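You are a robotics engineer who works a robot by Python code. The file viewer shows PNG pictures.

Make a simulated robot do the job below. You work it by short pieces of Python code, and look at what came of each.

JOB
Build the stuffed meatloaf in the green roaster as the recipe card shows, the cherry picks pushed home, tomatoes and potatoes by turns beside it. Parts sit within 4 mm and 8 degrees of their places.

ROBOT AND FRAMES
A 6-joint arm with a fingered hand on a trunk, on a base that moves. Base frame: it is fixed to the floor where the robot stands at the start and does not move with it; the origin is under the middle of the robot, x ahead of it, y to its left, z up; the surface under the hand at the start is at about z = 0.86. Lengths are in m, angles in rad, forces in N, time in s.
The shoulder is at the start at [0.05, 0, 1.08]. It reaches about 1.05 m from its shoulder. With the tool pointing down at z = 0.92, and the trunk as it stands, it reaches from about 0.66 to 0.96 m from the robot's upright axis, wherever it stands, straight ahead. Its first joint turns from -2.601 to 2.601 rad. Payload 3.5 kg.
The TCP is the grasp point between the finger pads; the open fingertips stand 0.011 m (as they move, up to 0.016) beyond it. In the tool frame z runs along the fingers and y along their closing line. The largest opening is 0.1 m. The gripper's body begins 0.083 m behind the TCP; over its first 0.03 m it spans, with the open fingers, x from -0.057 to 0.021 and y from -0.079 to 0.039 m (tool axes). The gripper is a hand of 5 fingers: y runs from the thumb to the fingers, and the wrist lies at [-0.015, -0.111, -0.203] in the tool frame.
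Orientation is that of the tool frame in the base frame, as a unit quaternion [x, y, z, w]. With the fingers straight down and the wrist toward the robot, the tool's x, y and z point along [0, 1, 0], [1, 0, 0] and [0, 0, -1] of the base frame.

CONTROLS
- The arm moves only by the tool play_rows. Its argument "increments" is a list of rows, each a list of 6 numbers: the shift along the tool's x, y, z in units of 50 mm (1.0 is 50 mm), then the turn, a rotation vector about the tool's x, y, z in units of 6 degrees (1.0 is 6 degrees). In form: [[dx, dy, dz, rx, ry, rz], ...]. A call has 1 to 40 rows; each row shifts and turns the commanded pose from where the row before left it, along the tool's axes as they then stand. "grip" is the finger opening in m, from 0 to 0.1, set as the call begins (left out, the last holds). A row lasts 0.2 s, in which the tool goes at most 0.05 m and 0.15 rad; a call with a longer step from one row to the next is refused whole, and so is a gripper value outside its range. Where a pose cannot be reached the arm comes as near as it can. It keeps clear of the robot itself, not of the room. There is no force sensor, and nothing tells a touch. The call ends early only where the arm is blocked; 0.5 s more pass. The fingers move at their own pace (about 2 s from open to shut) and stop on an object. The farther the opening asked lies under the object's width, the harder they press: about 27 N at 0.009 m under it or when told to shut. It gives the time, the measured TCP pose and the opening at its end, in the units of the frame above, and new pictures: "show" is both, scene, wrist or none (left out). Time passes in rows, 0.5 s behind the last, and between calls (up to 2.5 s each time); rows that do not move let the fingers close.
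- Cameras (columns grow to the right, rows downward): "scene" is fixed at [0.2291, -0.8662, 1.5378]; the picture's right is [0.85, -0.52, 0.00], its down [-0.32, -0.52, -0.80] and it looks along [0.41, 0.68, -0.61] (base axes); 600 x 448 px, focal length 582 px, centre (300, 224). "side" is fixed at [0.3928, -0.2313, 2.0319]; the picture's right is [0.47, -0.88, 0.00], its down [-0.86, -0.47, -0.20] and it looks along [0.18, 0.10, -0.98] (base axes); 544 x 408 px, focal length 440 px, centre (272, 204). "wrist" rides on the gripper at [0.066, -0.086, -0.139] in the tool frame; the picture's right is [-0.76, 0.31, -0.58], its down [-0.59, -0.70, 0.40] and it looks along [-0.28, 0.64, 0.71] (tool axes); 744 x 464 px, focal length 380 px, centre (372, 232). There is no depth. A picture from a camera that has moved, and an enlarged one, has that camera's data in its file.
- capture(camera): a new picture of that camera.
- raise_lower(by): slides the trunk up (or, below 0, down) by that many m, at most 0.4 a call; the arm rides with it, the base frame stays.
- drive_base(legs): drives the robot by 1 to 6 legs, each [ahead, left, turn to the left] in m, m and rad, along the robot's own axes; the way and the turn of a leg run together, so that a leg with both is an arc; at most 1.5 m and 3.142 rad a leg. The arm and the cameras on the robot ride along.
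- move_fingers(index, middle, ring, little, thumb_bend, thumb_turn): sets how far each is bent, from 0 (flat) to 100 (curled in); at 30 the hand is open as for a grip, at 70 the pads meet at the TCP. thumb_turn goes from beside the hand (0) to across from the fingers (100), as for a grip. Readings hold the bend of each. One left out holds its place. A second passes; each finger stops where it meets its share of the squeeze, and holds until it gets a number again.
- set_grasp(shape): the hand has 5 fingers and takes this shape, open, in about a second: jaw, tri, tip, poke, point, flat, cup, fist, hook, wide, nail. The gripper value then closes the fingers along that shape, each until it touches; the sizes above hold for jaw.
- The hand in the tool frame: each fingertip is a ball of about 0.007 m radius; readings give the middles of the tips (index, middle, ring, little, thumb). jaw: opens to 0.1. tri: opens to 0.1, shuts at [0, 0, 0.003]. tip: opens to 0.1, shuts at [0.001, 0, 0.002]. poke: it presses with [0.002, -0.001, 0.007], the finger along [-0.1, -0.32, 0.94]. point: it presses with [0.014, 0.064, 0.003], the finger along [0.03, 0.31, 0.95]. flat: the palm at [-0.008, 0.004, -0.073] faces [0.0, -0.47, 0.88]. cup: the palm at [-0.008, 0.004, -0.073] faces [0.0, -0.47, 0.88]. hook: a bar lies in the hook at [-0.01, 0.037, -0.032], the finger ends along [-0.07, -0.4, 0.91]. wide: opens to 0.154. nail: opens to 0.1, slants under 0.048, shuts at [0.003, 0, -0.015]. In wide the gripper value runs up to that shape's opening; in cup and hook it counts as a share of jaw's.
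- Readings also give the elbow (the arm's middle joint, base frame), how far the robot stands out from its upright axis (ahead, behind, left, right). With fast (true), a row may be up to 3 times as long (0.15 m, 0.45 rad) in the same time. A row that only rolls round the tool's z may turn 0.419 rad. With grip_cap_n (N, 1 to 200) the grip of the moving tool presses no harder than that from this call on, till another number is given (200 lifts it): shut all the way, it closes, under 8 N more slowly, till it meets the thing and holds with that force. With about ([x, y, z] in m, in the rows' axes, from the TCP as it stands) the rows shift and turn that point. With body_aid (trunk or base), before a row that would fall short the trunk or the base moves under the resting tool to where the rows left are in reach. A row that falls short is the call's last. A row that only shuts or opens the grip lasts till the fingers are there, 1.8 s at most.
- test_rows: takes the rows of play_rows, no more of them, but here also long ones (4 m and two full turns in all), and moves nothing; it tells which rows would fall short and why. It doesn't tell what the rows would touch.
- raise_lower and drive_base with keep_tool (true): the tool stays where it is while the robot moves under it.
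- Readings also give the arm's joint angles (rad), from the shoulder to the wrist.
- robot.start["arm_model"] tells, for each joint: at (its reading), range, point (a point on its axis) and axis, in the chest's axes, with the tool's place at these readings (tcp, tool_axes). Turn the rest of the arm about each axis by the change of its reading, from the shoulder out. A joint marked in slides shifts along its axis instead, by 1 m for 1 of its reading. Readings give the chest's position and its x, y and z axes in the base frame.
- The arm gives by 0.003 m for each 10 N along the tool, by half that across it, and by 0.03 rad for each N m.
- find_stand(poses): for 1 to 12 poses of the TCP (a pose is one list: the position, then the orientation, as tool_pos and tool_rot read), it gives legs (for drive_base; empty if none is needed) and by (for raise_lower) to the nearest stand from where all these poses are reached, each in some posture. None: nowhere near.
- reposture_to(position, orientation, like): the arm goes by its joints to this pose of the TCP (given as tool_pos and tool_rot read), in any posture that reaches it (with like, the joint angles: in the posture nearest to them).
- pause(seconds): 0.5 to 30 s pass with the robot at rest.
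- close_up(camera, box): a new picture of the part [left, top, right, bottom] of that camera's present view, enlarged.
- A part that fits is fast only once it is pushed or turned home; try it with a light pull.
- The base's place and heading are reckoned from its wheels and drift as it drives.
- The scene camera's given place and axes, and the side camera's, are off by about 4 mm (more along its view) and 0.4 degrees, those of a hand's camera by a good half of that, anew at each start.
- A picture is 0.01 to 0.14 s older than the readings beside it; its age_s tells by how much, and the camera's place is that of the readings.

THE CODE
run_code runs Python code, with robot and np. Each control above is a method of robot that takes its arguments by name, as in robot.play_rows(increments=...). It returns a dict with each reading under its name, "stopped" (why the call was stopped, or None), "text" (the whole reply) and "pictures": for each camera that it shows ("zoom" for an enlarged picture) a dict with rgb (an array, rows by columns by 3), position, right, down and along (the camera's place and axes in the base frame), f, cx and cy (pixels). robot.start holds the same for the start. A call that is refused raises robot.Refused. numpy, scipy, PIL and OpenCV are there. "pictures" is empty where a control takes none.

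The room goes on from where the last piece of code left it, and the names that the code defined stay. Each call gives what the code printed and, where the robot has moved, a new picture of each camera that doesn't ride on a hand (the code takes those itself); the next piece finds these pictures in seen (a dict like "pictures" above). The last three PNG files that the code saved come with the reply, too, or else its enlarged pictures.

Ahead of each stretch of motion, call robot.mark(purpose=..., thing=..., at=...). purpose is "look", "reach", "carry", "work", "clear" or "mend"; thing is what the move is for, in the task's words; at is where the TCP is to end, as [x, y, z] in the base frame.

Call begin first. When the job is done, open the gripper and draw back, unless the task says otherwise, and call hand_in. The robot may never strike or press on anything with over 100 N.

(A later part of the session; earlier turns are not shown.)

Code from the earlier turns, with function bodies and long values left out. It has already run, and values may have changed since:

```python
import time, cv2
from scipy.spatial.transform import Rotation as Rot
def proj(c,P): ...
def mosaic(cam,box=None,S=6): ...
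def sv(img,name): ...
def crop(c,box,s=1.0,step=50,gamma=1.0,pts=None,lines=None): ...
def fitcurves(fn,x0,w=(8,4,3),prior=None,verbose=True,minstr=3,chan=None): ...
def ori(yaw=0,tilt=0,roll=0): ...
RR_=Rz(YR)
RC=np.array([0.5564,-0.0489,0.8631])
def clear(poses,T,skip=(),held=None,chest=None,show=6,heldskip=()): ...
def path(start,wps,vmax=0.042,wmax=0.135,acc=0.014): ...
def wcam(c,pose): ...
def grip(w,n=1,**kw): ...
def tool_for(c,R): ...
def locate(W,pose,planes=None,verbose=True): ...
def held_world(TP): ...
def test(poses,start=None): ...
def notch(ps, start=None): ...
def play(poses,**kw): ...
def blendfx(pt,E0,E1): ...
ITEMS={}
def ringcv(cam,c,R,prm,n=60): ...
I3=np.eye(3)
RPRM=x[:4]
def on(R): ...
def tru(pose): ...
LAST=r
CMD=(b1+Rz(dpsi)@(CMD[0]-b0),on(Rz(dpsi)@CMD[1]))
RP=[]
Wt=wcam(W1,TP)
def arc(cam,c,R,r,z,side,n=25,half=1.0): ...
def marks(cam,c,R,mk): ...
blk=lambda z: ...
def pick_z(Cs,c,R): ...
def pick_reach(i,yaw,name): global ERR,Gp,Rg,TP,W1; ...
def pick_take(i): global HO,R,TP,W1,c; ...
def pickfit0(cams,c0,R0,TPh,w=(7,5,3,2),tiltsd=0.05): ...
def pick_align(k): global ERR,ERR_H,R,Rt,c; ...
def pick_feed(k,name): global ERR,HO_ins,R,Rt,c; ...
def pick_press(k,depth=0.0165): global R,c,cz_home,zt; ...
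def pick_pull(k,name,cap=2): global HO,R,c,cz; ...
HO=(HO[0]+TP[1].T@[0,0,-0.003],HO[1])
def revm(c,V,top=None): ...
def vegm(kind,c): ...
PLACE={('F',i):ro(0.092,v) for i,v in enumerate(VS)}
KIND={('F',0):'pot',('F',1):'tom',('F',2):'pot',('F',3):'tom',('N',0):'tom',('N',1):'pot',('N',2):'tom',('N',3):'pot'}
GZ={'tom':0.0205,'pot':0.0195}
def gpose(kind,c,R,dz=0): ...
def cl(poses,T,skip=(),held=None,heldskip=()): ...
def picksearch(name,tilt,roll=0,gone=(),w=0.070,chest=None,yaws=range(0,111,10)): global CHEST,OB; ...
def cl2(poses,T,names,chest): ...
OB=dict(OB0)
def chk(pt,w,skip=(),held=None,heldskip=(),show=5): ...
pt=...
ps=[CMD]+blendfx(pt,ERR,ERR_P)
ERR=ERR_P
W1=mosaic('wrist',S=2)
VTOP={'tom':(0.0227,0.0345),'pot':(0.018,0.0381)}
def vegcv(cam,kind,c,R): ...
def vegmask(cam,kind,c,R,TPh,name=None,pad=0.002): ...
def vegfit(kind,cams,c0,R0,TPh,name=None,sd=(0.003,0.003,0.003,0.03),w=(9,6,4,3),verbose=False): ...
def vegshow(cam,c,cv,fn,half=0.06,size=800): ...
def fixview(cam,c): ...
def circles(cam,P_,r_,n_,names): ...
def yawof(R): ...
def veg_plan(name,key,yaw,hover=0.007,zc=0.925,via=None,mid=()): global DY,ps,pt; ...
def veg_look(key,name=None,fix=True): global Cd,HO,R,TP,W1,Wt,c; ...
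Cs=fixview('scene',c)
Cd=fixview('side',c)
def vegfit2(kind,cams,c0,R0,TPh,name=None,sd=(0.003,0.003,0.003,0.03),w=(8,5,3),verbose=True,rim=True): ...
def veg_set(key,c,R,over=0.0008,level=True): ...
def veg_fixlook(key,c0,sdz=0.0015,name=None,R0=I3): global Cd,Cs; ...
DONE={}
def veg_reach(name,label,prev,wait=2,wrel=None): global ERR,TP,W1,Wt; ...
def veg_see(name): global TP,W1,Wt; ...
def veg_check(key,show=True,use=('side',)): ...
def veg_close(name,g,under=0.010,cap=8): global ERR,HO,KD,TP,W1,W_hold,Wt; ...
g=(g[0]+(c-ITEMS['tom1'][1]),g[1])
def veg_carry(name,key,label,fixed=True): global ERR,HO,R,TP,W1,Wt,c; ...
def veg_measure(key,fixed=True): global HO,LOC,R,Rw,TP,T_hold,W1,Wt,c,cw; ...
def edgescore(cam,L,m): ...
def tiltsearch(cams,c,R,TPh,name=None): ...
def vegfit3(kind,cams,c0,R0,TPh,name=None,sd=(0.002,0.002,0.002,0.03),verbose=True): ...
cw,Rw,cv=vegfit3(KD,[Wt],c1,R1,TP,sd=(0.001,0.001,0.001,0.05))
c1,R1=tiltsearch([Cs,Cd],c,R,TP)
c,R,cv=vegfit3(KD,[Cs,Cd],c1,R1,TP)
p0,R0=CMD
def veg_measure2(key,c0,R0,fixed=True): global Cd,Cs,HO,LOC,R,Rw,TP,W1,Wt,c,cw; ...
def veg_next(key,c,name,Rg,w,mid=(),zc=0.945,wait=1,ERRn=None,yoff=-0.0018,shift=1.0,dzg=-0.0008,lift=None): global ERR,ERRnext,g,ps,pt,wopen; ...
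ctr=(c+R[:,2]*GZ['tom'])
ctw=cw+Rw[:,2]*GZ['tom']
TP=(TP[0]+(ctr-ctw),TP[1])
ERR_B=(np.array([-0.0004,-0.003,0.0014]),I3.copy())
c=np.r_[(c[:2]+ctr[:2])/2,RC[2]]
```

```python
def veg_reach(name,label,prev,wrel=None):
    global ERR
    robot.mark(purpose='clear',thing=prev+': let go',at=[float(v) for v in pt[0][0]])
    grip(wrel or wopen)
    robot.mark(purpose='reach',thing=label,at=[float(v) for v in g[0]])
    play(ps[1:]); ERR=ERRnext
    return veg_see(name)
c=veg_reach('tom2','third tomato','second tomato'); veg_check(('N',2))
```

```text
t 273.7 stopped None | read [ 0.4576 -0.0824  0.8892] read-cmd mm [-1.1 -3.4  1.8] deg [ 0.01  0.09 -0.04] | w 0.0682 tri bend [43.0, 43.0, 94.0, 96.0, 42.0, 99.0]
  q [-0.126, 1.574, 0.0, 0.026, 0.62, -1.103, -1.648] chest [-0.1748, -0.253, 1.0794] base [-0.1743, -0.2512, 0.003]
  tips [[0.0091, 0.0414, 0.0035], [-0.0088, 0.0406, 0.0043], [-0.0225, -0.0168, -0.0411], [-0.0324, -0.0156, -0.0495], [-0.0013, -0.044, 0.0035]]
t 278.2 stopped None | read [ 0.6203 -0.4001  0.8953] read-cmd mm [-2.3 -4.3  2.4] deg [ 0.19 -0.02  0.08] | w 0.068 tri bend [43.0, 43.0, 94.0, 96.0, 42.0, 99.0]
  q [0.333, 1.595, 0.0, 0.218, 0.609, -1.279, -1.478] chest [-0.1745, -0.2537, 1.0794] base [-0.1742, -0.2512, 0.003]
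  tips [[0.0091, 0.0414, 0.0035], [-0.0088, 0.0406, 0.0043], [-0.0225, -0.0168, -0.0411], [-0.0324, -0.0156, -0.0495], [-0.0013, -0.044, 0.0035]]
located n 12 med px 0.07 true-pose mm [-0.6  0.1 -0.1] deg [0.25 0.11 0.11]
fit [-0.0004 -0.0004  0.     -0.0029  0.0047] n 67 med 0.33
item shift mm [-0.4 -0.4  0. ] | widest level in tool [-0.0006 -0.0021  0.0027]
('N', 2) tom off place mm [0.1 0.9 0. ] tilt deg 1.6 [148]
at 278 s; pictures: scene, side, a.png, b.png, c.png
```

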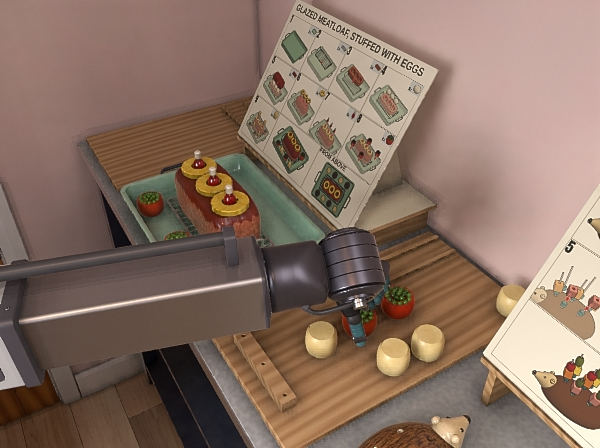

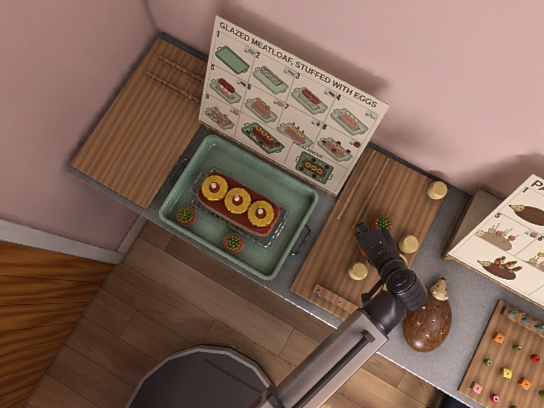

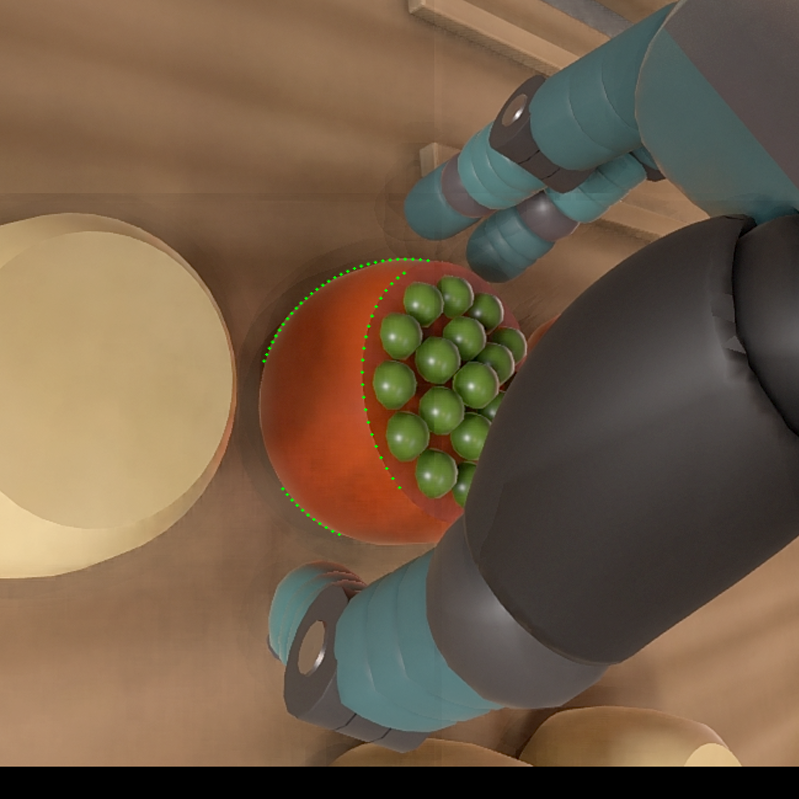

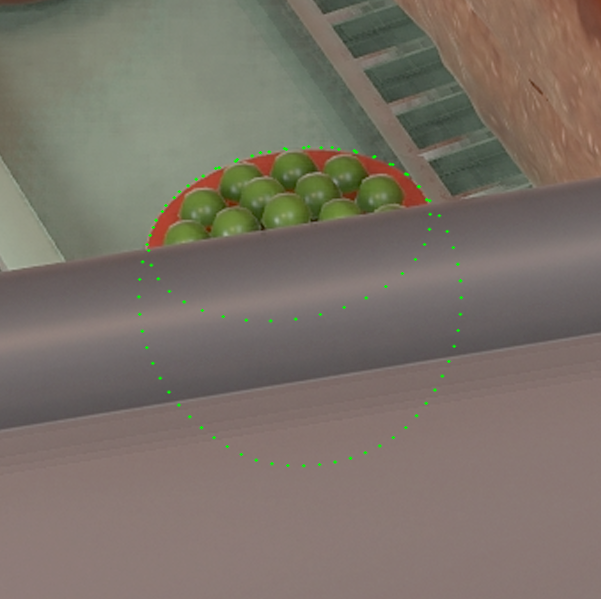

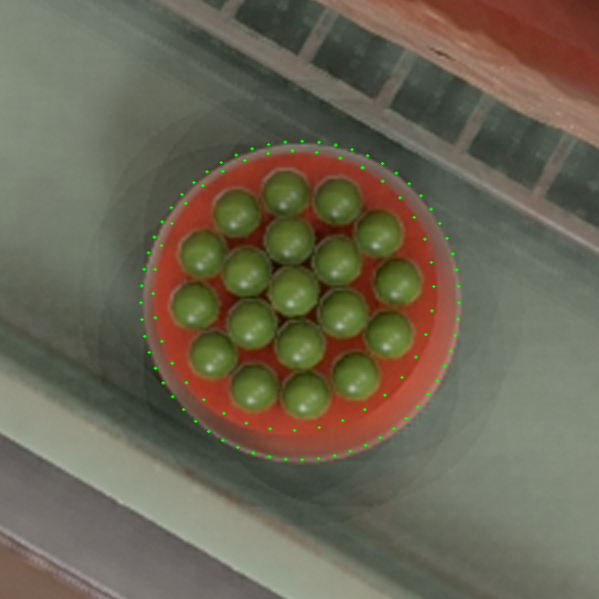

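```python
def veg_check(key,show=True,use=('side',)):
    global KD
    k=KIND[key]; c0=np.r_[DONE[key][:2],RC[2]]; CM={n:fixview(n,c0) for n in('scene','side')}
    c2,R2,cv=vegfit2(k,[CM[n] for n in use],c0,I3,TP,'P%s%d'%key,sd=(0.003,0.003,0.00001,0.00001),verbose=False,w=(12,8,5,3))
    print(key,k,'off place mm',(RR_.T@(c2-PLACE[key])*1000).round(1),[len(x) for x in cv])
    if show:
        for n,fn in(('scene','b.png'),('side','c.png')): vegshow(CM[n],c2,np.concatenate(vegcv(CM[n],k,c2,I3))[::2],fn,half=0.05,size=600)
    DONE[key]=c2; OB['P%s%d'%key]=vegm(k,[c2[0],c2[1],RC[2]])
veg_check(('N',0),False); veg_check(('N',2),False)
g=(g[0]+(c-ITEMS['tom2'][1]),g[1])
c=veg_close('tom2',g,under=0.010); T_hold=np.array(LAST['fingertips'])
HO_=HO; HO=(HO[0]+[0,-0.002,0],HO[1])
ERR_R=(np.array([0.001,-0.001,0.0015]),I3.copy())
for yaw in(78,82,86):
    veg_plan('tom2',('F',1),yaw,zc=0.93,mid=[((0.648,-0.24,0.935),1.0,0.06)])
HO=HO_
for p,R_ in pt: print((p+R_@HO[0]).round(3),end=' ')
```

```text
('N', 0) tom off place mm [-0.5 -2.1  0. ] [147]
('N', 2) tom off place mm [-0.2  0.4  0. ] [148]
t 279.9 stopped None | read [ 0.6203 -0.4001  0.8955] read-cmd mm [-2.5 -3.9  2.6] deg [ 0.19 -0.02  0.08] | w 0.0427 tri bend [55.0, 54.0, 99.0, 100.0, 52.0, 100.0]
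  q [0.333, 1.595, 0.0, 0.218, 0.609, -1.279, -1.478] chest [-0.1745, -0.2537, 1.0794] base [-0.1743, -0.2512, 0.003]
  tips [[0.0091, 0.0258, 0.0045], [-0.0091, 0.0272, 0.0041], [-0.0236, -0.0189, -0.0515], [-0.0313, -0.0171, -0.0601], [0.0001, -0.0327, 0.0025]]
located n 11 med px 0.07 true-pose mm [ 0.3  0.3 -0.2] deg [ 0.06 -0.04  0.15]
fit [ 0.0001 -0.0014 -0.     -0.001   0.0009] n 58 med 0.28
shift mm [ 0.1 -1.4 -0. ] axis [0.001 0.001 1.   ] | widest level in tool [-0.0011 -0.0028  0.0027] tips mid [ 0.     -0.0031  0.0034]
rows 18 | H:roaster 7.0 (held@33); loafTP 8.5 (th@33); H:rack 9.2 (held@33); card 12.5 (lf@33); roaster 12.5 (mf@33); pickP1 15.1 (cam@33); ringP1 16.4 (th@33); H:loafTP 17.8 (held@29)
(np.float64(0.173), 7) ([], 'every row is in reach')
rows 18 | H:roaster 7.0 (held@33); H:rack 9.0 (held@33); loafTP 10.4 (th@33); pickP2 12.5 (cam@33); card 13.0 (lf@33); roaster 14.7 (mf@33); ringP1 17.8 (th@33); H:loafTP 17.8 (held@29)
(np.float64(0.167), 7) ([], 'every row is in reach')
rows 18 | pickP2 6.6 (cam@33); H:roaster 7.0 (held@33); H:rack 8.9 (held@33); loafTP 12.4 (ff@33); card 13.7 (lf@33); roaster 17.0 (mf@33); H:loafTP 17.8 (held@28); H:loafB 18.2 (held@30)
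(np.float64(0.166), 7) ([], 'every row is in reach')
[ 0.622 -0.402  0.877] [ 0.622 -0.402  0.894] [ 0.622 -0.399  0.916] [ 0.625 -0.384  0.929] [ 0.628 -0.362  0.931] [ 0.633 -0.331  0.932] [ 0.64  -0.291  0.933] [ 0.645 -0.252  0.934] [ 0.648 -0.212  0.934] [ 0.648 -0.172  0.934] [ 0.649 -0.13   0.933] [ 0.649 -0.089  0.932] [ 0.649 -0.055  0.931] [ 0.649 -0.03   0.929] [ 0.649 -0.014  0.914] [ 0.649 -0.012  0.893] [ 0.649 -0.012  0.876] [ 0.649 -0.012  0.87 ]
at 280 s; pictures: scene, side, a.png
```

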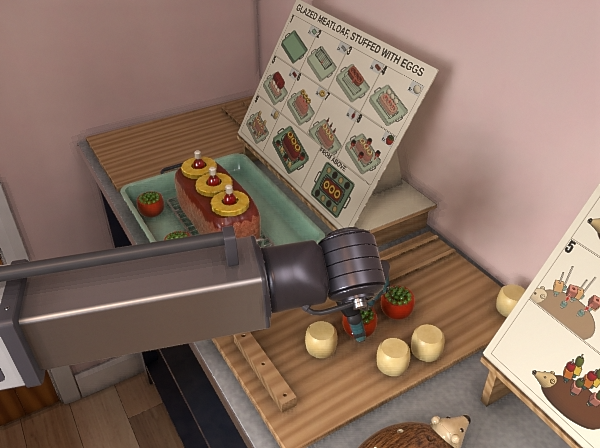

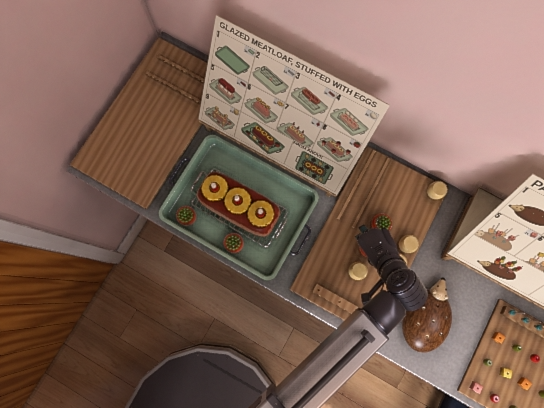

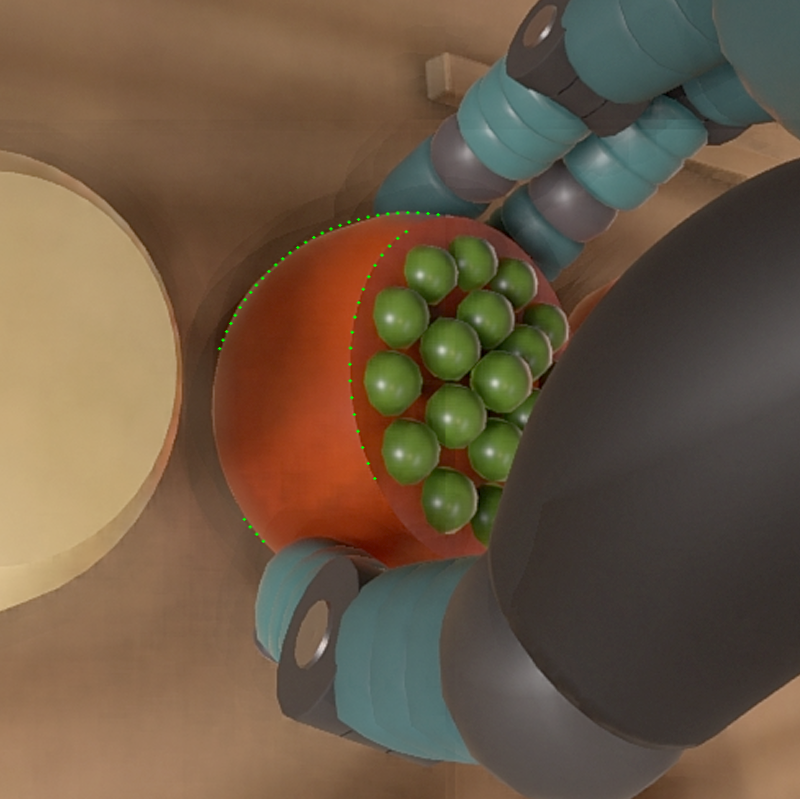

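```python
def veg_carry(name,key,label,fixed=True):
    global ERR,T_hold,HO
    robot.mark(purpose='carry',thing=label,at=[float(v) for v in tool_for(PLACE[key],pt[-1][1]@HO[1])[0]])
    play(ps); ERR=ERR_R; ITEMS.pop(name,None); OB.pop(name,None)
    T=np.array(LAST['fingertips']); dy=((T-T_hold)[[0,1,4],1]@[0.25,0.25,0.5]); T_hold=T; HO=(HO[0]+[0,dy,0],HO[1]); print('tips moved',dy*1000)
    veg_measure2(key,fixed)
def veg_measure2(key,fixed=True):
    global W1,TP,Wt,HO,c,R,cw,Rw,LOC,Cs,Cd
    W1=mosaic('wrist',S=2); LOC=locate(W1,tru(CMD)); TP=LOC or tru(CMD); Wt=wcam(W1,TP); c0,R0=held_world(TP)
    cw,Rw,cv=vegfit2(KD,[Wt],c0,R0,TP,sd=(0.001,0.001,0.001,0.002),w=(7,5,3),rim=False,verbose=False)
    for it in range(2):
        c1,R1=tiltsearch([Wt],cw,Rw,TP); cw,Rw,cv=vegfit3(KD,[Wt],c1,R1,TP,sd=(0.001,0.001,0.001,0.05),verbose=False)
    print('wrist: off',((cw-PLACE[key])*1000).round(1),'axis',Rw[:,2].round(3),'ctr slip',((cw+Rw[:,2]*GZ[KD]-c0-R0[:,2]*GZ[KD])*1000).round(1)); vegshow(Wt,cw,cv[0],'a.png',half=0.07,size=750); c,R=cw,Rw
    HO=(TP[1].T@(cw-TP[0]),on(TP[1].T@Rw)); Cs=fixview('scene',c); Cd=fixview('side',c)
    if fixed:
      try:
        c,R,cv=vegfit2(KD,[Cs,Cd],cw,Rw,TP,sd=(0.003,0.003,0.0015,0.002),rim=False,verbose=False)
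        c,R,cv=vegfit3(KD,[Cs,Cd],c,R,TP,verbose=False); print('fixed: off',((c-PLACE[key])*1000).round(1),'axis',R[:,2].round(3),[len(x) for x in cv])
      except Exception as e: print('fixed fit failed',e); c,R=cw,Rw
    vegshow(Cs,c,np.concatenate(vegcv(Cs,KD,c,R))[::2],'b.png',half=0.075,size=750); vegshow(Cd,c,np.concatenate(vegcv(Cd,KD,c,R))[::2],'c.png',half=0.08,size=600)
HO=(HO_[0]+[0,-0.001,0],HO_[1]); veg_plan('tom2',('F',1),82,zc=0.93,mid=[((0.648,-0.24,0.935),1.0,0.06)]); HO=HO_
veg_carry('tom2',('F',1),'third tomato: to the second place of the far row')
```

```text
rows 18 | H:roaster 7.0 (held@33); H:rack 9.0 (held@33); loafTP 10.3 (th@33); pickP2 12.0 (cam@33); card 13.1 (lf@33); roaster 14.8 (mf@33); ringP1 17.5 (th@33); H:loafTP 17.8 (held@29)
(np.float64(0.167), 7) ([], 'every row is in reach')
t 284.8 stopped None | read [ 0.644  -0.0142  0.8948] read-cmd mm [-3.1 -5.2  3.3] deg [ 0.16  0.04 -0.15] | w 0.0409 tri bend [54.0, 54.0, 97.0, 99.0, 50.0, 100.0]
  q [-0.175, 1.593, 0.0, 0.258, 0.59, -1.236, -1.412] chest [-0.1737, -0.2529, 1.0808] base [-0.1743, -0.2512, 0.003]
  tips [[0.0091, 0.0258, 0.0045], [-0.0088, 0.0268, 0.0044], [-0.0223, -0.0179, -0.0451], [-0.0327, -0.0163, -0.0535], [-0.0001, -0.0351, 0.0026]]
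tips moved -1.2999999999999992
located n 11 med px 0.03 true-pose mm [-0.3 -2.1  0.3] deg [ 0.17  0.05 -0.27]
code191:14: RuntimeWarning: Mean of empty slice.
  R_=Rot.from_rotvec([a,b,0]).as_matrix(); s=np.concatenate([edgescore(cam,ctr+E@R_.T,m) for cam,m in zip(cams,MS)]); best.append((s.mean(),a,b))
numpy/_core/_methods.py:144: RuntimeWarning: invalid value encountered in scalar divide
  ret = ret.dtype.type(ret / rcount)
tilt search [[nan, -0.3, -0.3], [nan, -0.3, -0.28], [nan, -0.3, -0.26]]
tilt search [[nan, -0.3, -0.3], [nan, -0.3, -0.28], [nan, -0.3, -0.26]]
wrist: off [ 5.6 -8.3  9.1] axis [-0.291  0.291  0.911] ctr slip [-0. -0. -0.]
fixed: off [ 5.7 -7.3  9.3] axis [-0.258  0.292  0.921] [30, 0]
at 285 s; pictures: scene, side, a.png, b.png, c.png
```

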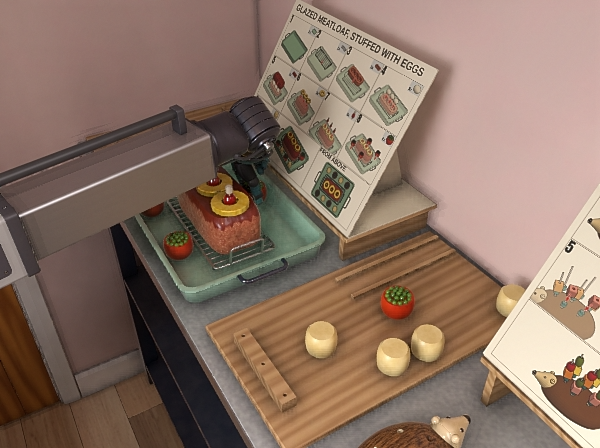

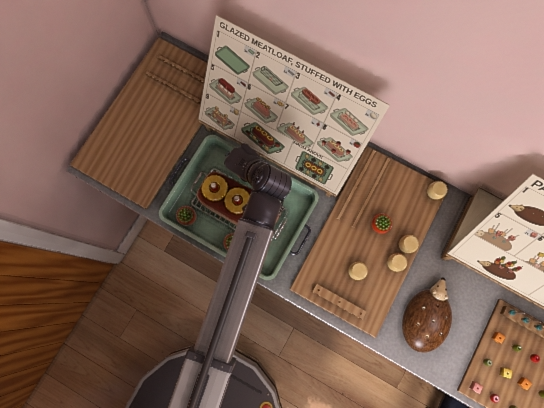

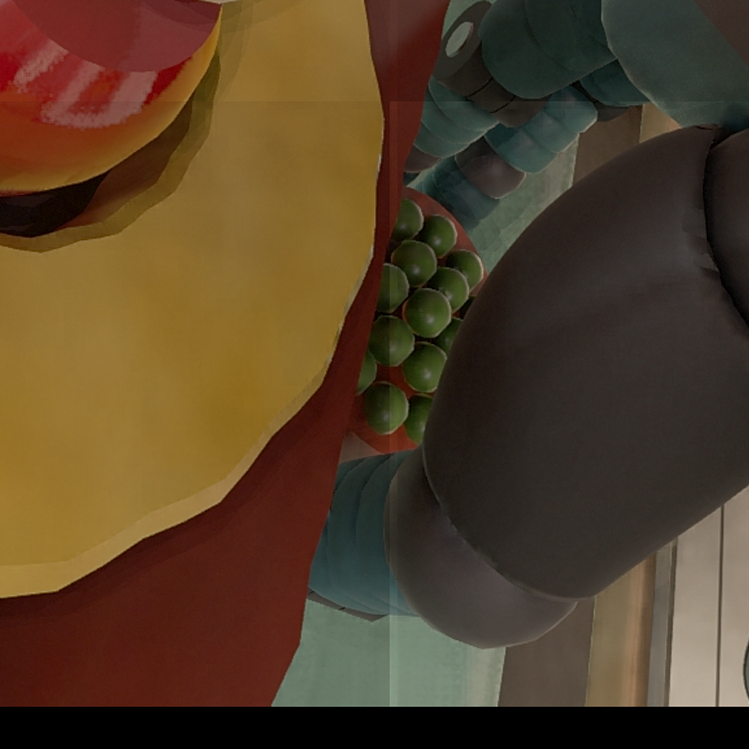

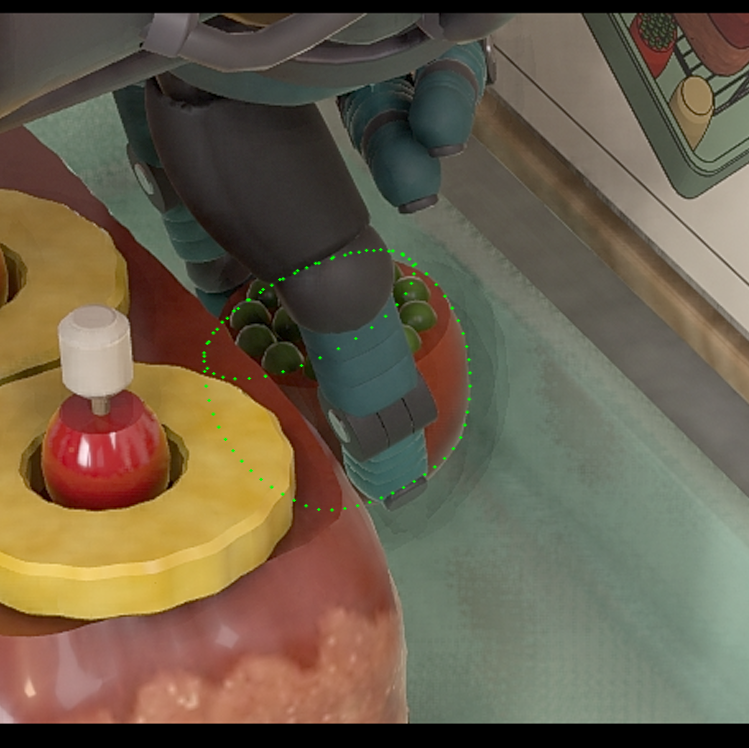

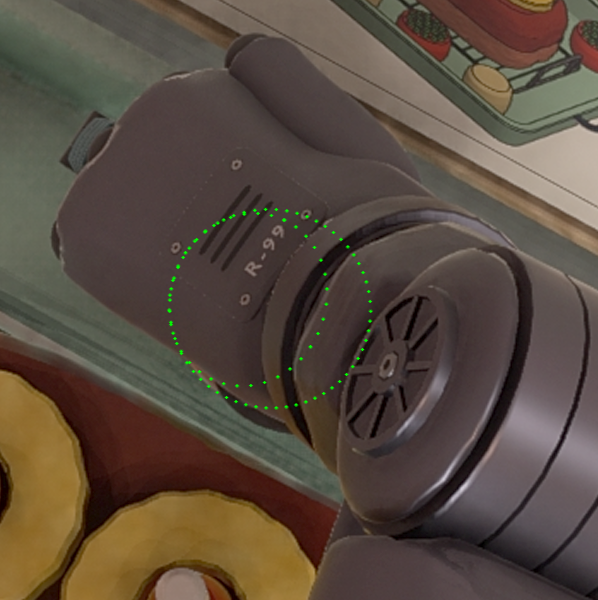

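```python
HO=(HO_[0]+[0,-0.0013,0],HO_[1]); c0,R0=held_world(TP); key=('F',1); print('by hand pose: off',((c0-PLACE[key])*1000).round(1),R0[:,2].round(3),'cam at',Wt['pos'].round(3))
c,R,cv=vegfit2(KD,[Cs],c0,R0,TP,sd=(0.002,0.002,0.0005,0.002),rim=False); c,R,cv=vegfit3(KD,[Cs],c,R,TP,sd=(0.002,0.002,0.0005,0.05)); print('scene: off',((c-PLACE[key])*1000).round(1),R[:,2].round(3),len(cv[0]))
vegshow(Cs,c,np.concatenate(vegcv(Cs,KD,c,R))[::2],'b.png',half=0.04,size=750)
u=proj(Wt,(c0+[0,0,0.03])[None])[0]; bx=[u[0]-140,u[1]-140,u[0]+140,u[1]+140]
sv(np.concatenate([crop(W_hold,bx,2.2,step=40,gamma=0.7),crop(W1,bx,2.2,step=40,gamma=0.55)],1),'a.png')
sv(crop(Wt,[0,0,1488,928],0.8,step=0,gamma=0.7,pts=np.concatenate([np.concatenate(ringcv(Wt,RP[i],I3,RPRM)[:2]) for i in(1,2)])),'c.png')
```

```text
by hand pose: off [-0.4 -2.3  7.3] [ 0.001 -0.002  1.   ] cam at [ 0.544 -0.084  1.016]
fit [-0.0003 -0.0017 -0.0001  0.     -0.    ] n 27 med 0.52
fit [ 0.0002  0.0004  0.     -0.0234 -0.0165] n 35 med 0.33
scene: off [-0.2 -4.1  7.2] [-0.015  0.022  1.   ] 30
at 285 s; pictures: b.png, a.png, c.png
```

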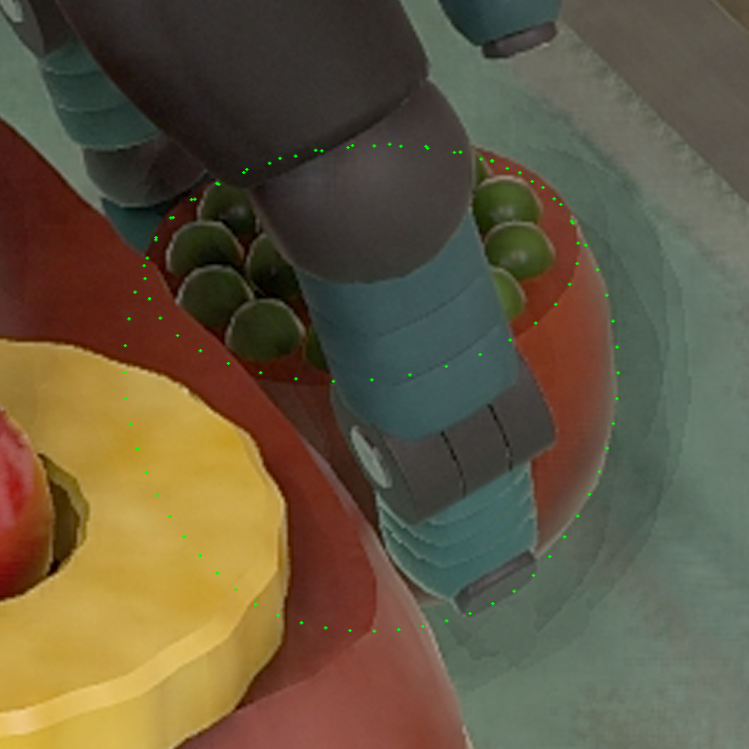

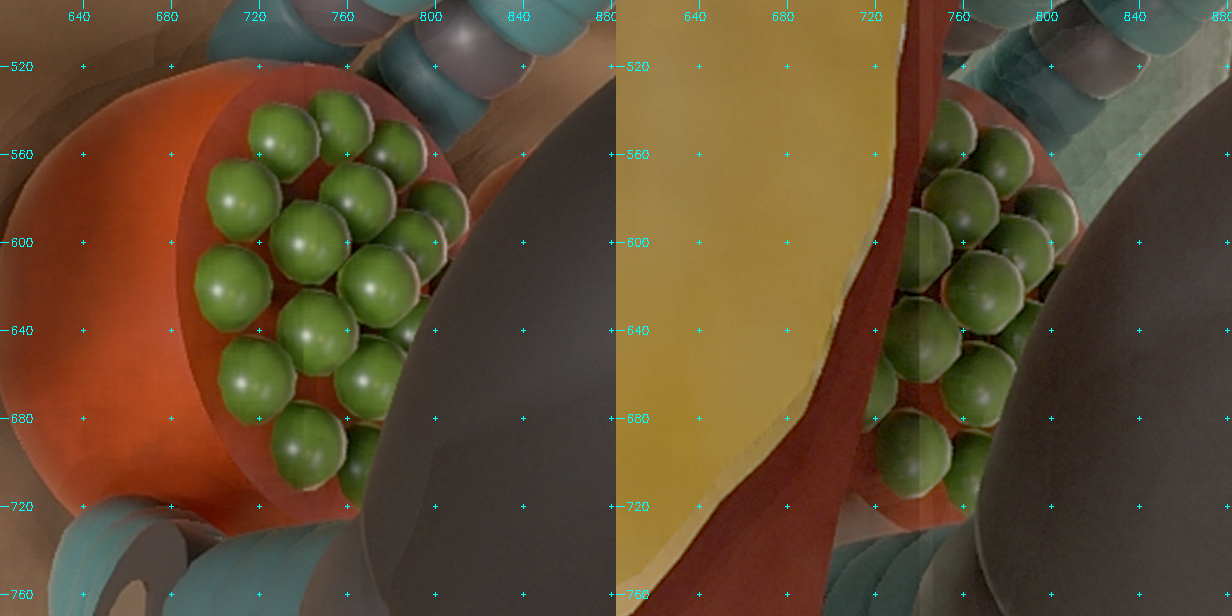

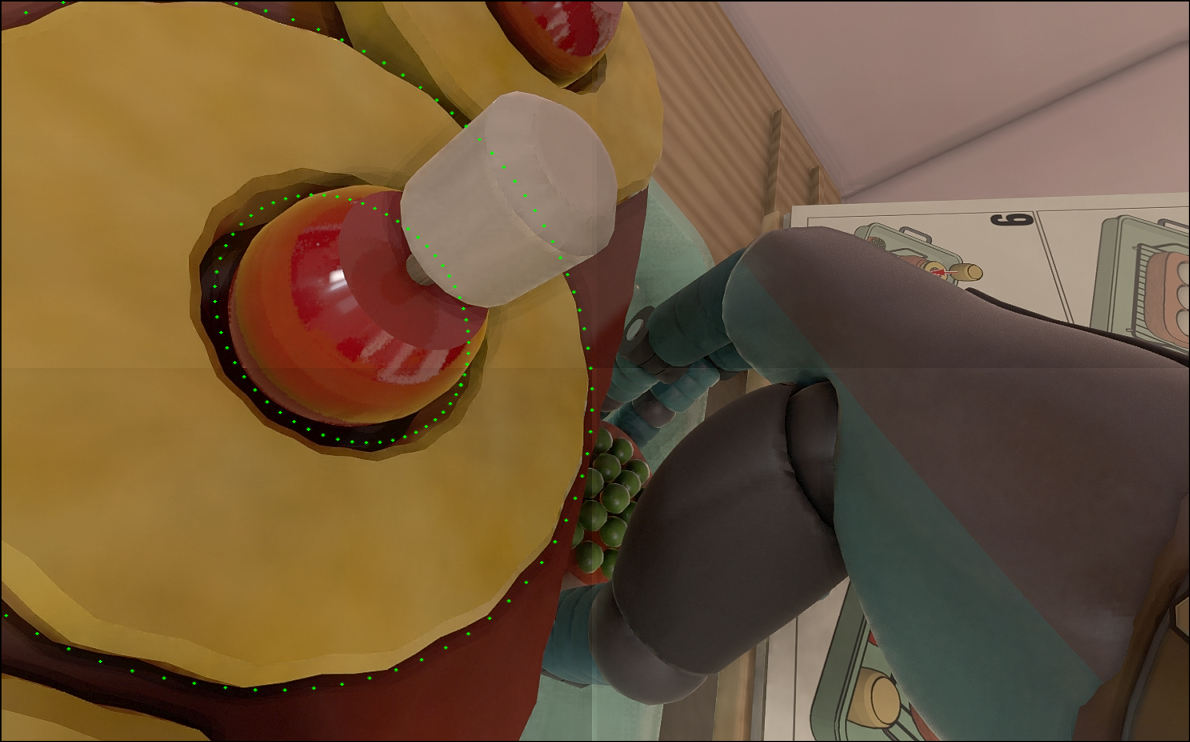

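```python
c=PLACE[key]+np.array([0.0001,-0.0032,0.0072]); TP=(c-TP[1]@HO[0],TP[1])
print(clear([(TP[0]+PLACE[key]-c,TP[1])],np.array(LAST['fingertips']),show=6))
veg_set(key,c,I3,over=0.0006)
W1=mosaic('wrist',S=2); LOC=locate(W1,tru(CMD)); TP=LOC or tru(CMD); Wt=wcam(W1,TP); c0,R0=held_world(TP); print('by hand pose: off',((c0-PLACE[key])*1000).round(1))
Cs=fixview('scene',c0); c,R,cv=vegfit2(KD,[Cs],np.r_[c0[:2],RC[2]],I3,TP,sd=(0.003,0.003,0.0001,0.0001)); print('scene: off',((c-PLACE[key])*1000).round(1),len(cv[0]))
vegshow(Cs,c,np.concatenate(vegcv(Cs,KD,c,R))[::2],'b.png',half=0.05,size=750)
```

```text
card 7.3 (lf@0); pickP2 7.6 (cam@0); loafTP 8.1 (th@0); roaster 9.8 (ff@0); counter 13.5 (ff@0); pickP1 15.0 (cam@0)
t 285.9 stopped None | read [ 0.6457 -0.0099  0.8878] read-cmd mm [-1.3 -4.1  4.1] deg [ 0.16  0.04 -0.15] | w 0.0426 tri bend [55.0, 54.0, 99.0, 100.0, 52.0, 100.0]
  q [-0.18, 1.583, 0.0, 0.26, 0.59, -1.225, -1.414] chest [-0.174, -0.253, 1.0808] base [-0.1743, -0.2512, 0.003]
  tips [[0.0098, 0.0246, 0.0039], [-0.0088, 0.0268, 0.0044], [-0.0226, -0.0185, -0.0496], [-0.0326, -0.0171, -0.058], [-0.0004, -0.0334, 0.0035]]
located n 10 med px 0.03 true-pose mm [ 0.8 -1.   0.7] deg [ 0.23  0.02 -0.24]
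by hand pose: off [ 0.7  2.  -0.1]
fit [ 0.0004 -0.0001  0.     -0.     -0.    ] n 30 med 0.32
scene: off [1. 2. 0.] 30
at 286 s; pictures: scene, side, b.png
```

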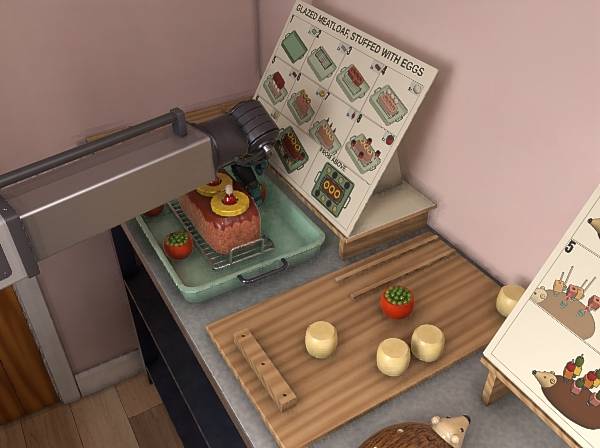

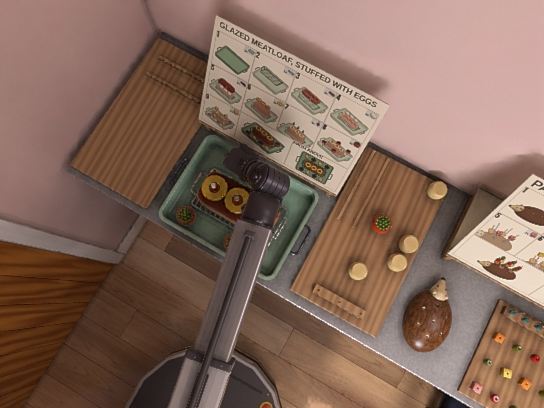

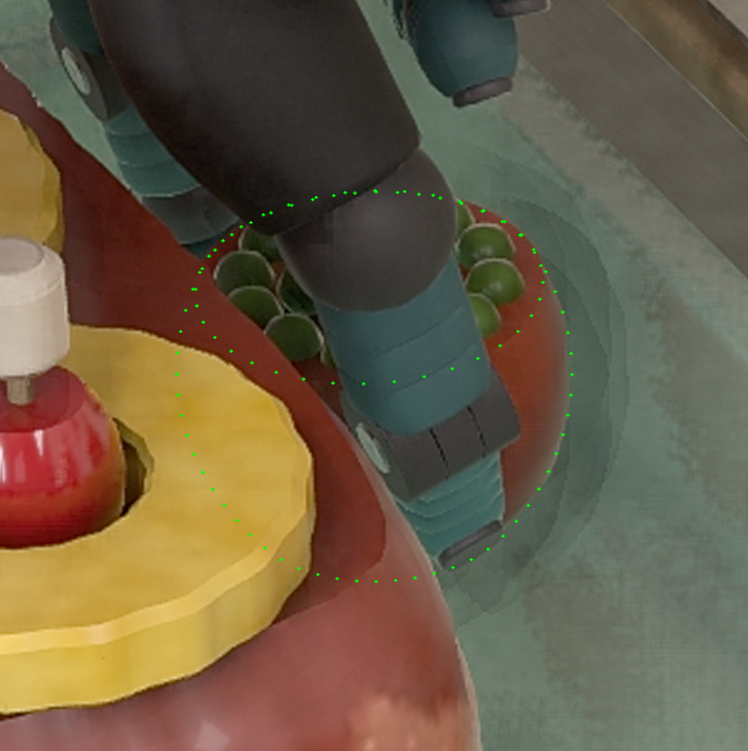

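```python
play([(CMD[0]+[-0.0007,-0.002,0],CMD[1])])
def veg_far(key):
    global W1,LOC,TP,Wt,Cs,c,R
    W1=mosaic('wrist',S=2); LOC=locate(W1,tru(CMD)); TP=LOC or tru(CMD); Wt=wcam(W1,TP); c0,R0=held_world(TP); print('by hand pose: off',((c0-PLACE[key])*1000).round(1))
    Cs=fixview('scene',c0); c,R,cv=vegfit2(KD,[Cs],np.r_[c0[:2],RC[2]],I3,TP,sd=(0.003,0.003,0.0001,0.0001)); print('scene: off',((c-PLACE[key])*1000).round(1),len(cv[0]))
    vegshow(Cs,c,np.concatenate(vegcv(Cs,KD,c,R))[::2],'b.png',half=0.05,size=750)
veg_far(key)
veg_next(key,c,'tom3',ori(52,-12,0),0.066,mid=[(np.array([0.65,-0.25,0.962]),ori(76,-12,0),0.06)],zc=0.957)
for p,R_ in pt: print(p.round(3),end=' ')
```

```text
t 286.6 stopped None | read [ 0.6456 -0.0125  0.8868] read-cmd mm [-0.7 -4.7  3.1] deg [ 0.16  0.04 -0.15] | w 0.0437 tri bend [55.0, 54.0, 97.0, 100.0, 51.0, 100.0]
  q [-0.178, 1.583, 0.0, 0.26, 0.59, -1.227, -1.415] chest [-0.1738, -0.2529, 1.0808] base [-0.1742, -0.2512, 0.003]
  tips [[0.0098, 0.0246, 0.0039], [-0.0088, 0.0268, 0.0044], [-0.0232, -0.0187, -0.0464], [-0.0319, -0.0167, -0.055], [-0.0004, -0.0334, 0.0035]]
located n 11 med px 0.05 true-pose mm [ 0.6 -0.9  0.7] deg [ 0.21  0.02 -0.23]
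by hand pose: off [-0.3  0.1 -0.2]
fit [ 0.0004 -0.0001  0.      0.      0.    ] n 31 med 0.22
scene: off [0.1 0.  0. ] 30
rows 19 | PF1 4.6 (th@0); tom3 5.8 (th@35); loafTP 8.7 (th@0); pickP2 8.9 (cam@0); card 10.1 (lf@0); roaster 13.2 (mf@0); ringP1 15.7 (th@0); rails 16.8 (ff@35)
(np.float64(0.172), 9) ([], 'every row is in reach')
[ 0.648 -0.01   0.886] [ 0.648 -0.012  0.892] [ 0.647 -0.013  0.911] [ 0.647 -0.013  0.937] [ 0.648 -0.025  0.955] [ 0.648 -0.048  0.958] [ 0.648 -0.081  0.958] [ 0.649 -0.123  0.959] [ 0.649 -0.165  0.96 ] [ 0.65  -0.207  0.961] [ 0.654 -0.248  0.961] [ 0.662 -0.29   0.961] [ 0.674 -0.33   0.959] [ 0.683 -0.362  0.958] [ 0.69  -0.384  0.956] [ 0.694 -0.398  0.94 ] [ 0.695 -0.399  0.919] [ 0.695 -0.399  0.901] [ 0.695 -0.399  0.894]
at 287 s; pictures: scene, side, b.png
```

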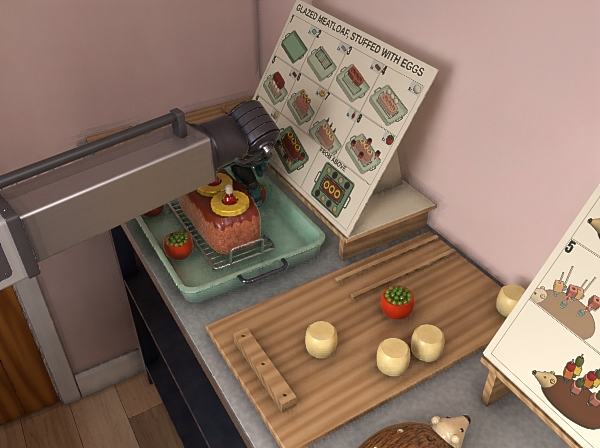

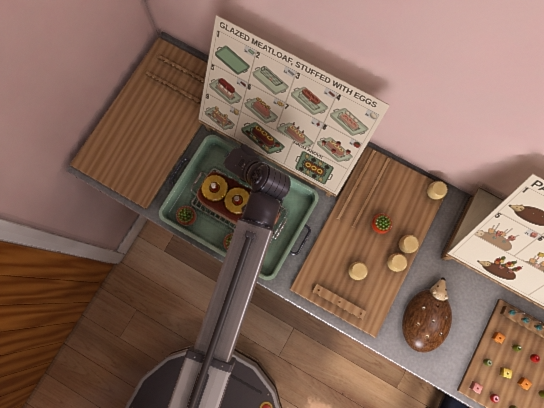

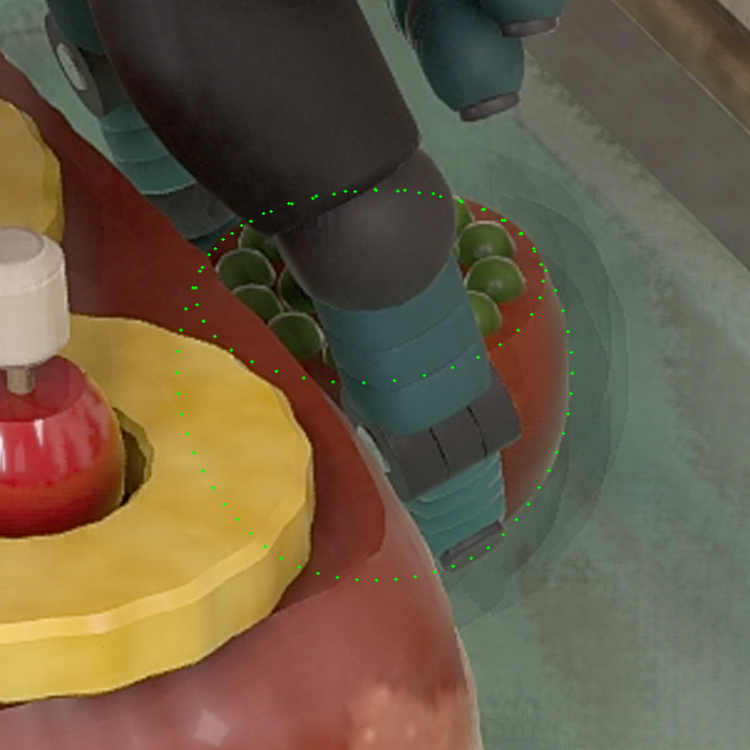

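```python
c=veg_reach('tom3','fourth tomato','third tomato'); veg_check(('F',1))
```

```text
t 288.0 stopped None | read [ 0.6456 -0.0125  0.8865] read-cmd mm [-0.7 -4.7  2.8] deg [ 0.16  0.04 -0.15] | w 0.0674 tri bend [43.0, 43.0, 94.0, 96.0, 44.0, 99.0]
  q [-0.178, 1.583, 0.0, 0.26, 0.59, -1.225, -1.415] chest [-0.1737, -0.2529, 1.0808] base [-0.1743, -0.2512, 0.003]
  tips [[0.0094, 0.0403, 0.004], [-0.0083, 0.0404, 0.0034], [-0.0231, -0.0166, -0.0407], [-0.0328, -0.0156, -0.0497], [0.0004, -0.0409, 0.0028]]
t 292.6 stopped None | read [ 0.6926 -0.4004  0.8959] read-cmd mm [-2.3 -4.   3. ] deg [ 0.11 -0.06 -0.02] | w 0.0676 tri bend [43.0, 43.0, 94.0, 96.0, 44.0, 99.0]
  q [0.293, 1.593, 0.0, 0.279, 0.567, -1.208, -1.37] chest [-0.1744, -0.2532, 1.0798] base [-0.1743, -0.2512, 0.003]
  tips [[0.0081, 0.0404, 0.0039], [-0.0083, 0.0404, 0.0034], [-0.0228, -0.0159, -0.0407], [-0.0328, -0.0157, -0.0492], [0.0004, -0.0409, 0.0028]]
too few 0
fit [-0.0003 -0.0014  0.     -0.0036  0.0017] n 61 med 0.41
item shift mm [-0.3 -1.4  0. ] | widest level in tool [-0.0007 -0.0031  0.0028]
('F', 1) tom off place mm [0.2 0.9 0. ] [147]
at 293 s; pictures: scene, side, a.png, b.png, c.png
```

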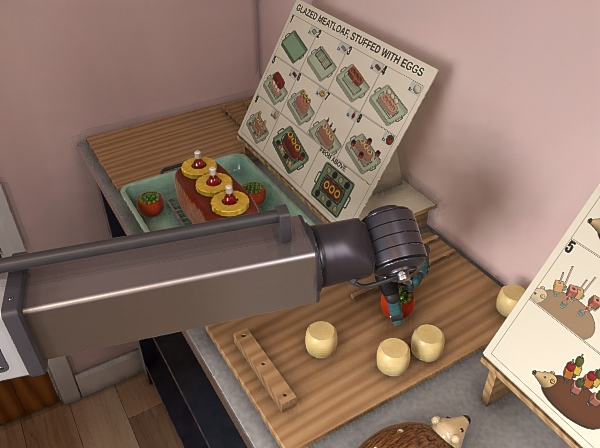

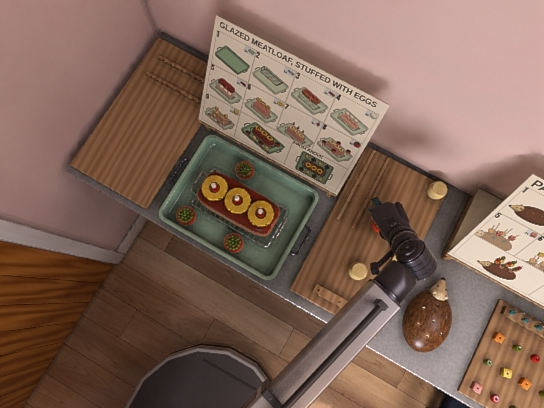

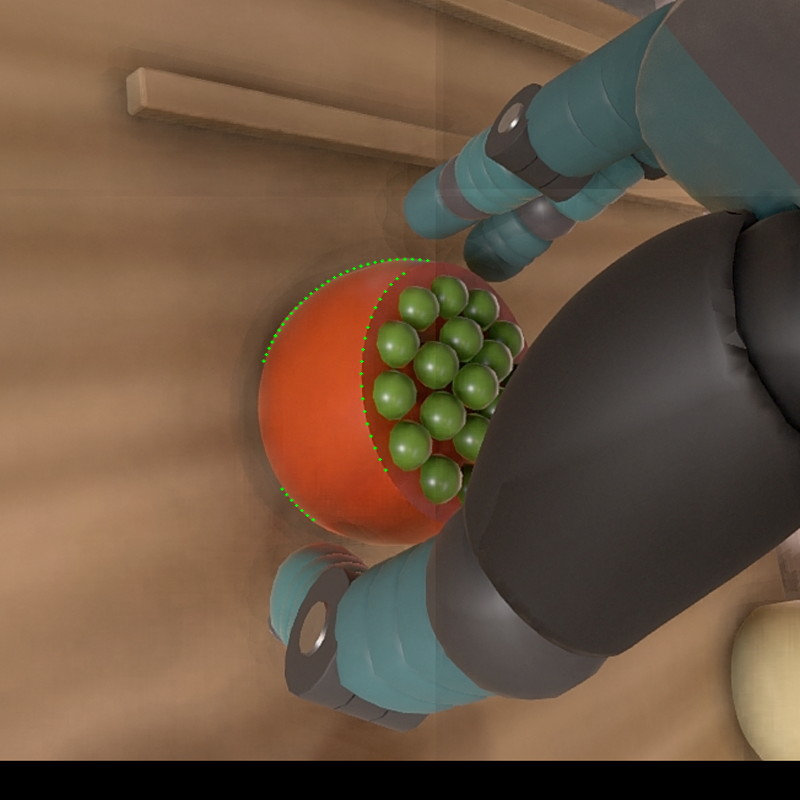

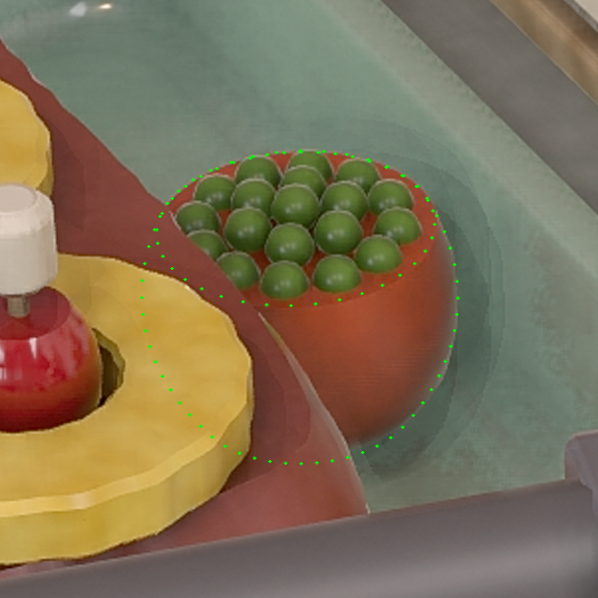

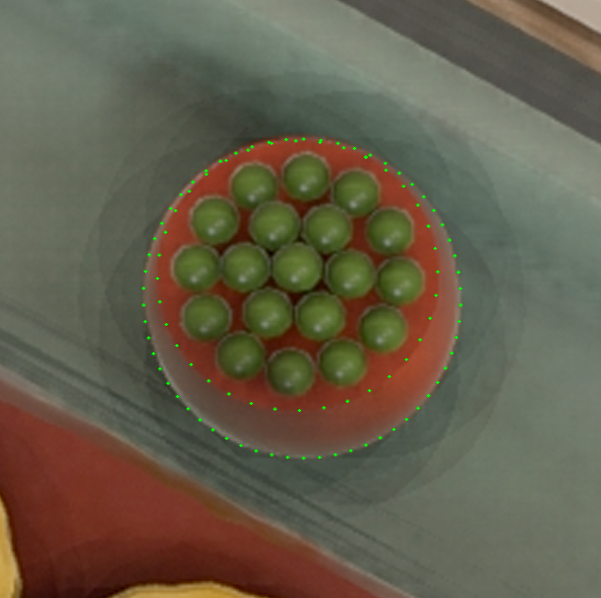

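```python
g=TP
c=veg_close('tom3',g,under=0.010); T_hold=np.array(LAST['fingertips']); HO_=HO
ERR_R=(np.array([0.0008,-0.0025,0.002]),I3.copy())
HO=(HO_[0]+[0,-0.0015,0],HO_[1])
for yaw in(70,74,78,82):
    veg_plan('tom3',('F',3),yaw,zc=0.93,mid=[((0.652,-0.26,0.935),0.9,0.05)])
HO=HO_
for p,R_ in pt: print((p+R_@HO[0]).round(3),end=' ')
```

```text
t 294.3 stopped None | read [ 0.6927 -0.4004  0.8957] read-cmd mm [-2.2 -4.   2.8] deg [ 0.11 -0.06 -0.02] | w 0.0452 tri bend [53.0, 53.0, 99.0, 100.0, 52.0, 100.0]
  q [0.293, 1.593, 0.0, 0.279, 0.567, -1.208, -1.37] chest [-0.1744, -0.2532, 1.0798] base [-0.1743, -0.2512, 0.003]
  tips [[0.0078, 0.0284, 0.004], [-0.008, 0.0282, 0.0047], [-0.0231, -0.0192, -0.0512], [-0.0313, -0.0175, -0.0589], [0.0008, -0.0311, 0.0036]]
too few 0
fit [0.0013 0.0005 0.     0.0094 0.0112] n 56 med 0.36
shift mm [1.3 0.5 0. ] axis [ 0.011 -0.009  1.   ] | widest level in tool [-0.0009 -0.0006  0.0029] tips mid [ 0.0003 -0.0014  0.004 ]
rows 14 | H:roaster 6.7 (held@25); roaster 8.8 (mf@25); H:rack 9.5 (held@25); card 12.1 (lf@25); H:loafTP 18.2 (held@21); H:loafB 19.2 (held@22); H:card 19.7 (held@12); loafTP 22.5 (ff@25)
(np.float64(0.185), 7) ([], 'every row is in reach')
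rows 14 | H:roaster 6.7 (held@25); H:rack 9.3 (held@25); roaster 10.7 (mf@25); card 12.6 (lf@25); H:loafTP 18.3 (held@21); H:loafB 19.3 (held@22); H:card 19.5 (held@12); loafTP 19.9 (ff@25)
(np.float64(0.182), 7) ([], 'every row is in reach')
rows 14 | H:roaster 6.7 (held@25); H:rack 9.2 (held@25); roaster 12.7 (mf@25); card 13.0 (lf@25); loafTP 17.4 (ff@25); H:loafTP 18.3 (held@21); H:loafB 19.2 (held@22); H:card 19.3 (held@12)
(np.float64(0.179), 7) ([], 'every row is in reach')
rows 15 | H:roaster 6.7 (held@27); H:rack 9.2 (held@27); card 13.4 (lf@27); roaster 14.2 (th@27); loafTP 14.8 (ff@27); H:loafTP 18.3 (held@23); H:loafB 19.1 (held@24); H:card 19.6 (held@13)
(np.float64(0.174), 8) ([], 'every row is in reach')
[ 0.695 -0.401  0.877] [ 0.695 -0.401  0.893] [ 0.695 -0.399  0.914] [ 0.691 -0.386  0.928] [ 0.685 -0.366  0.931] [ 0.677 -0.339  0.932] [ 0.666 -0.303  0.933] [ 0.657 -0.267  0.934] [ 0.651 -0.231  0.933] [ 0.649 -0.199  0.932] [ 0.647 -0.176  0.929] [ 0.646 -0.162  0.912] [ 0.646 -0.16   0.892] [ 0.646 -0.16   0.876] [ 0.646 -0.16   0.87 ]
at 294 s; pictures: scene, side, a.png
```

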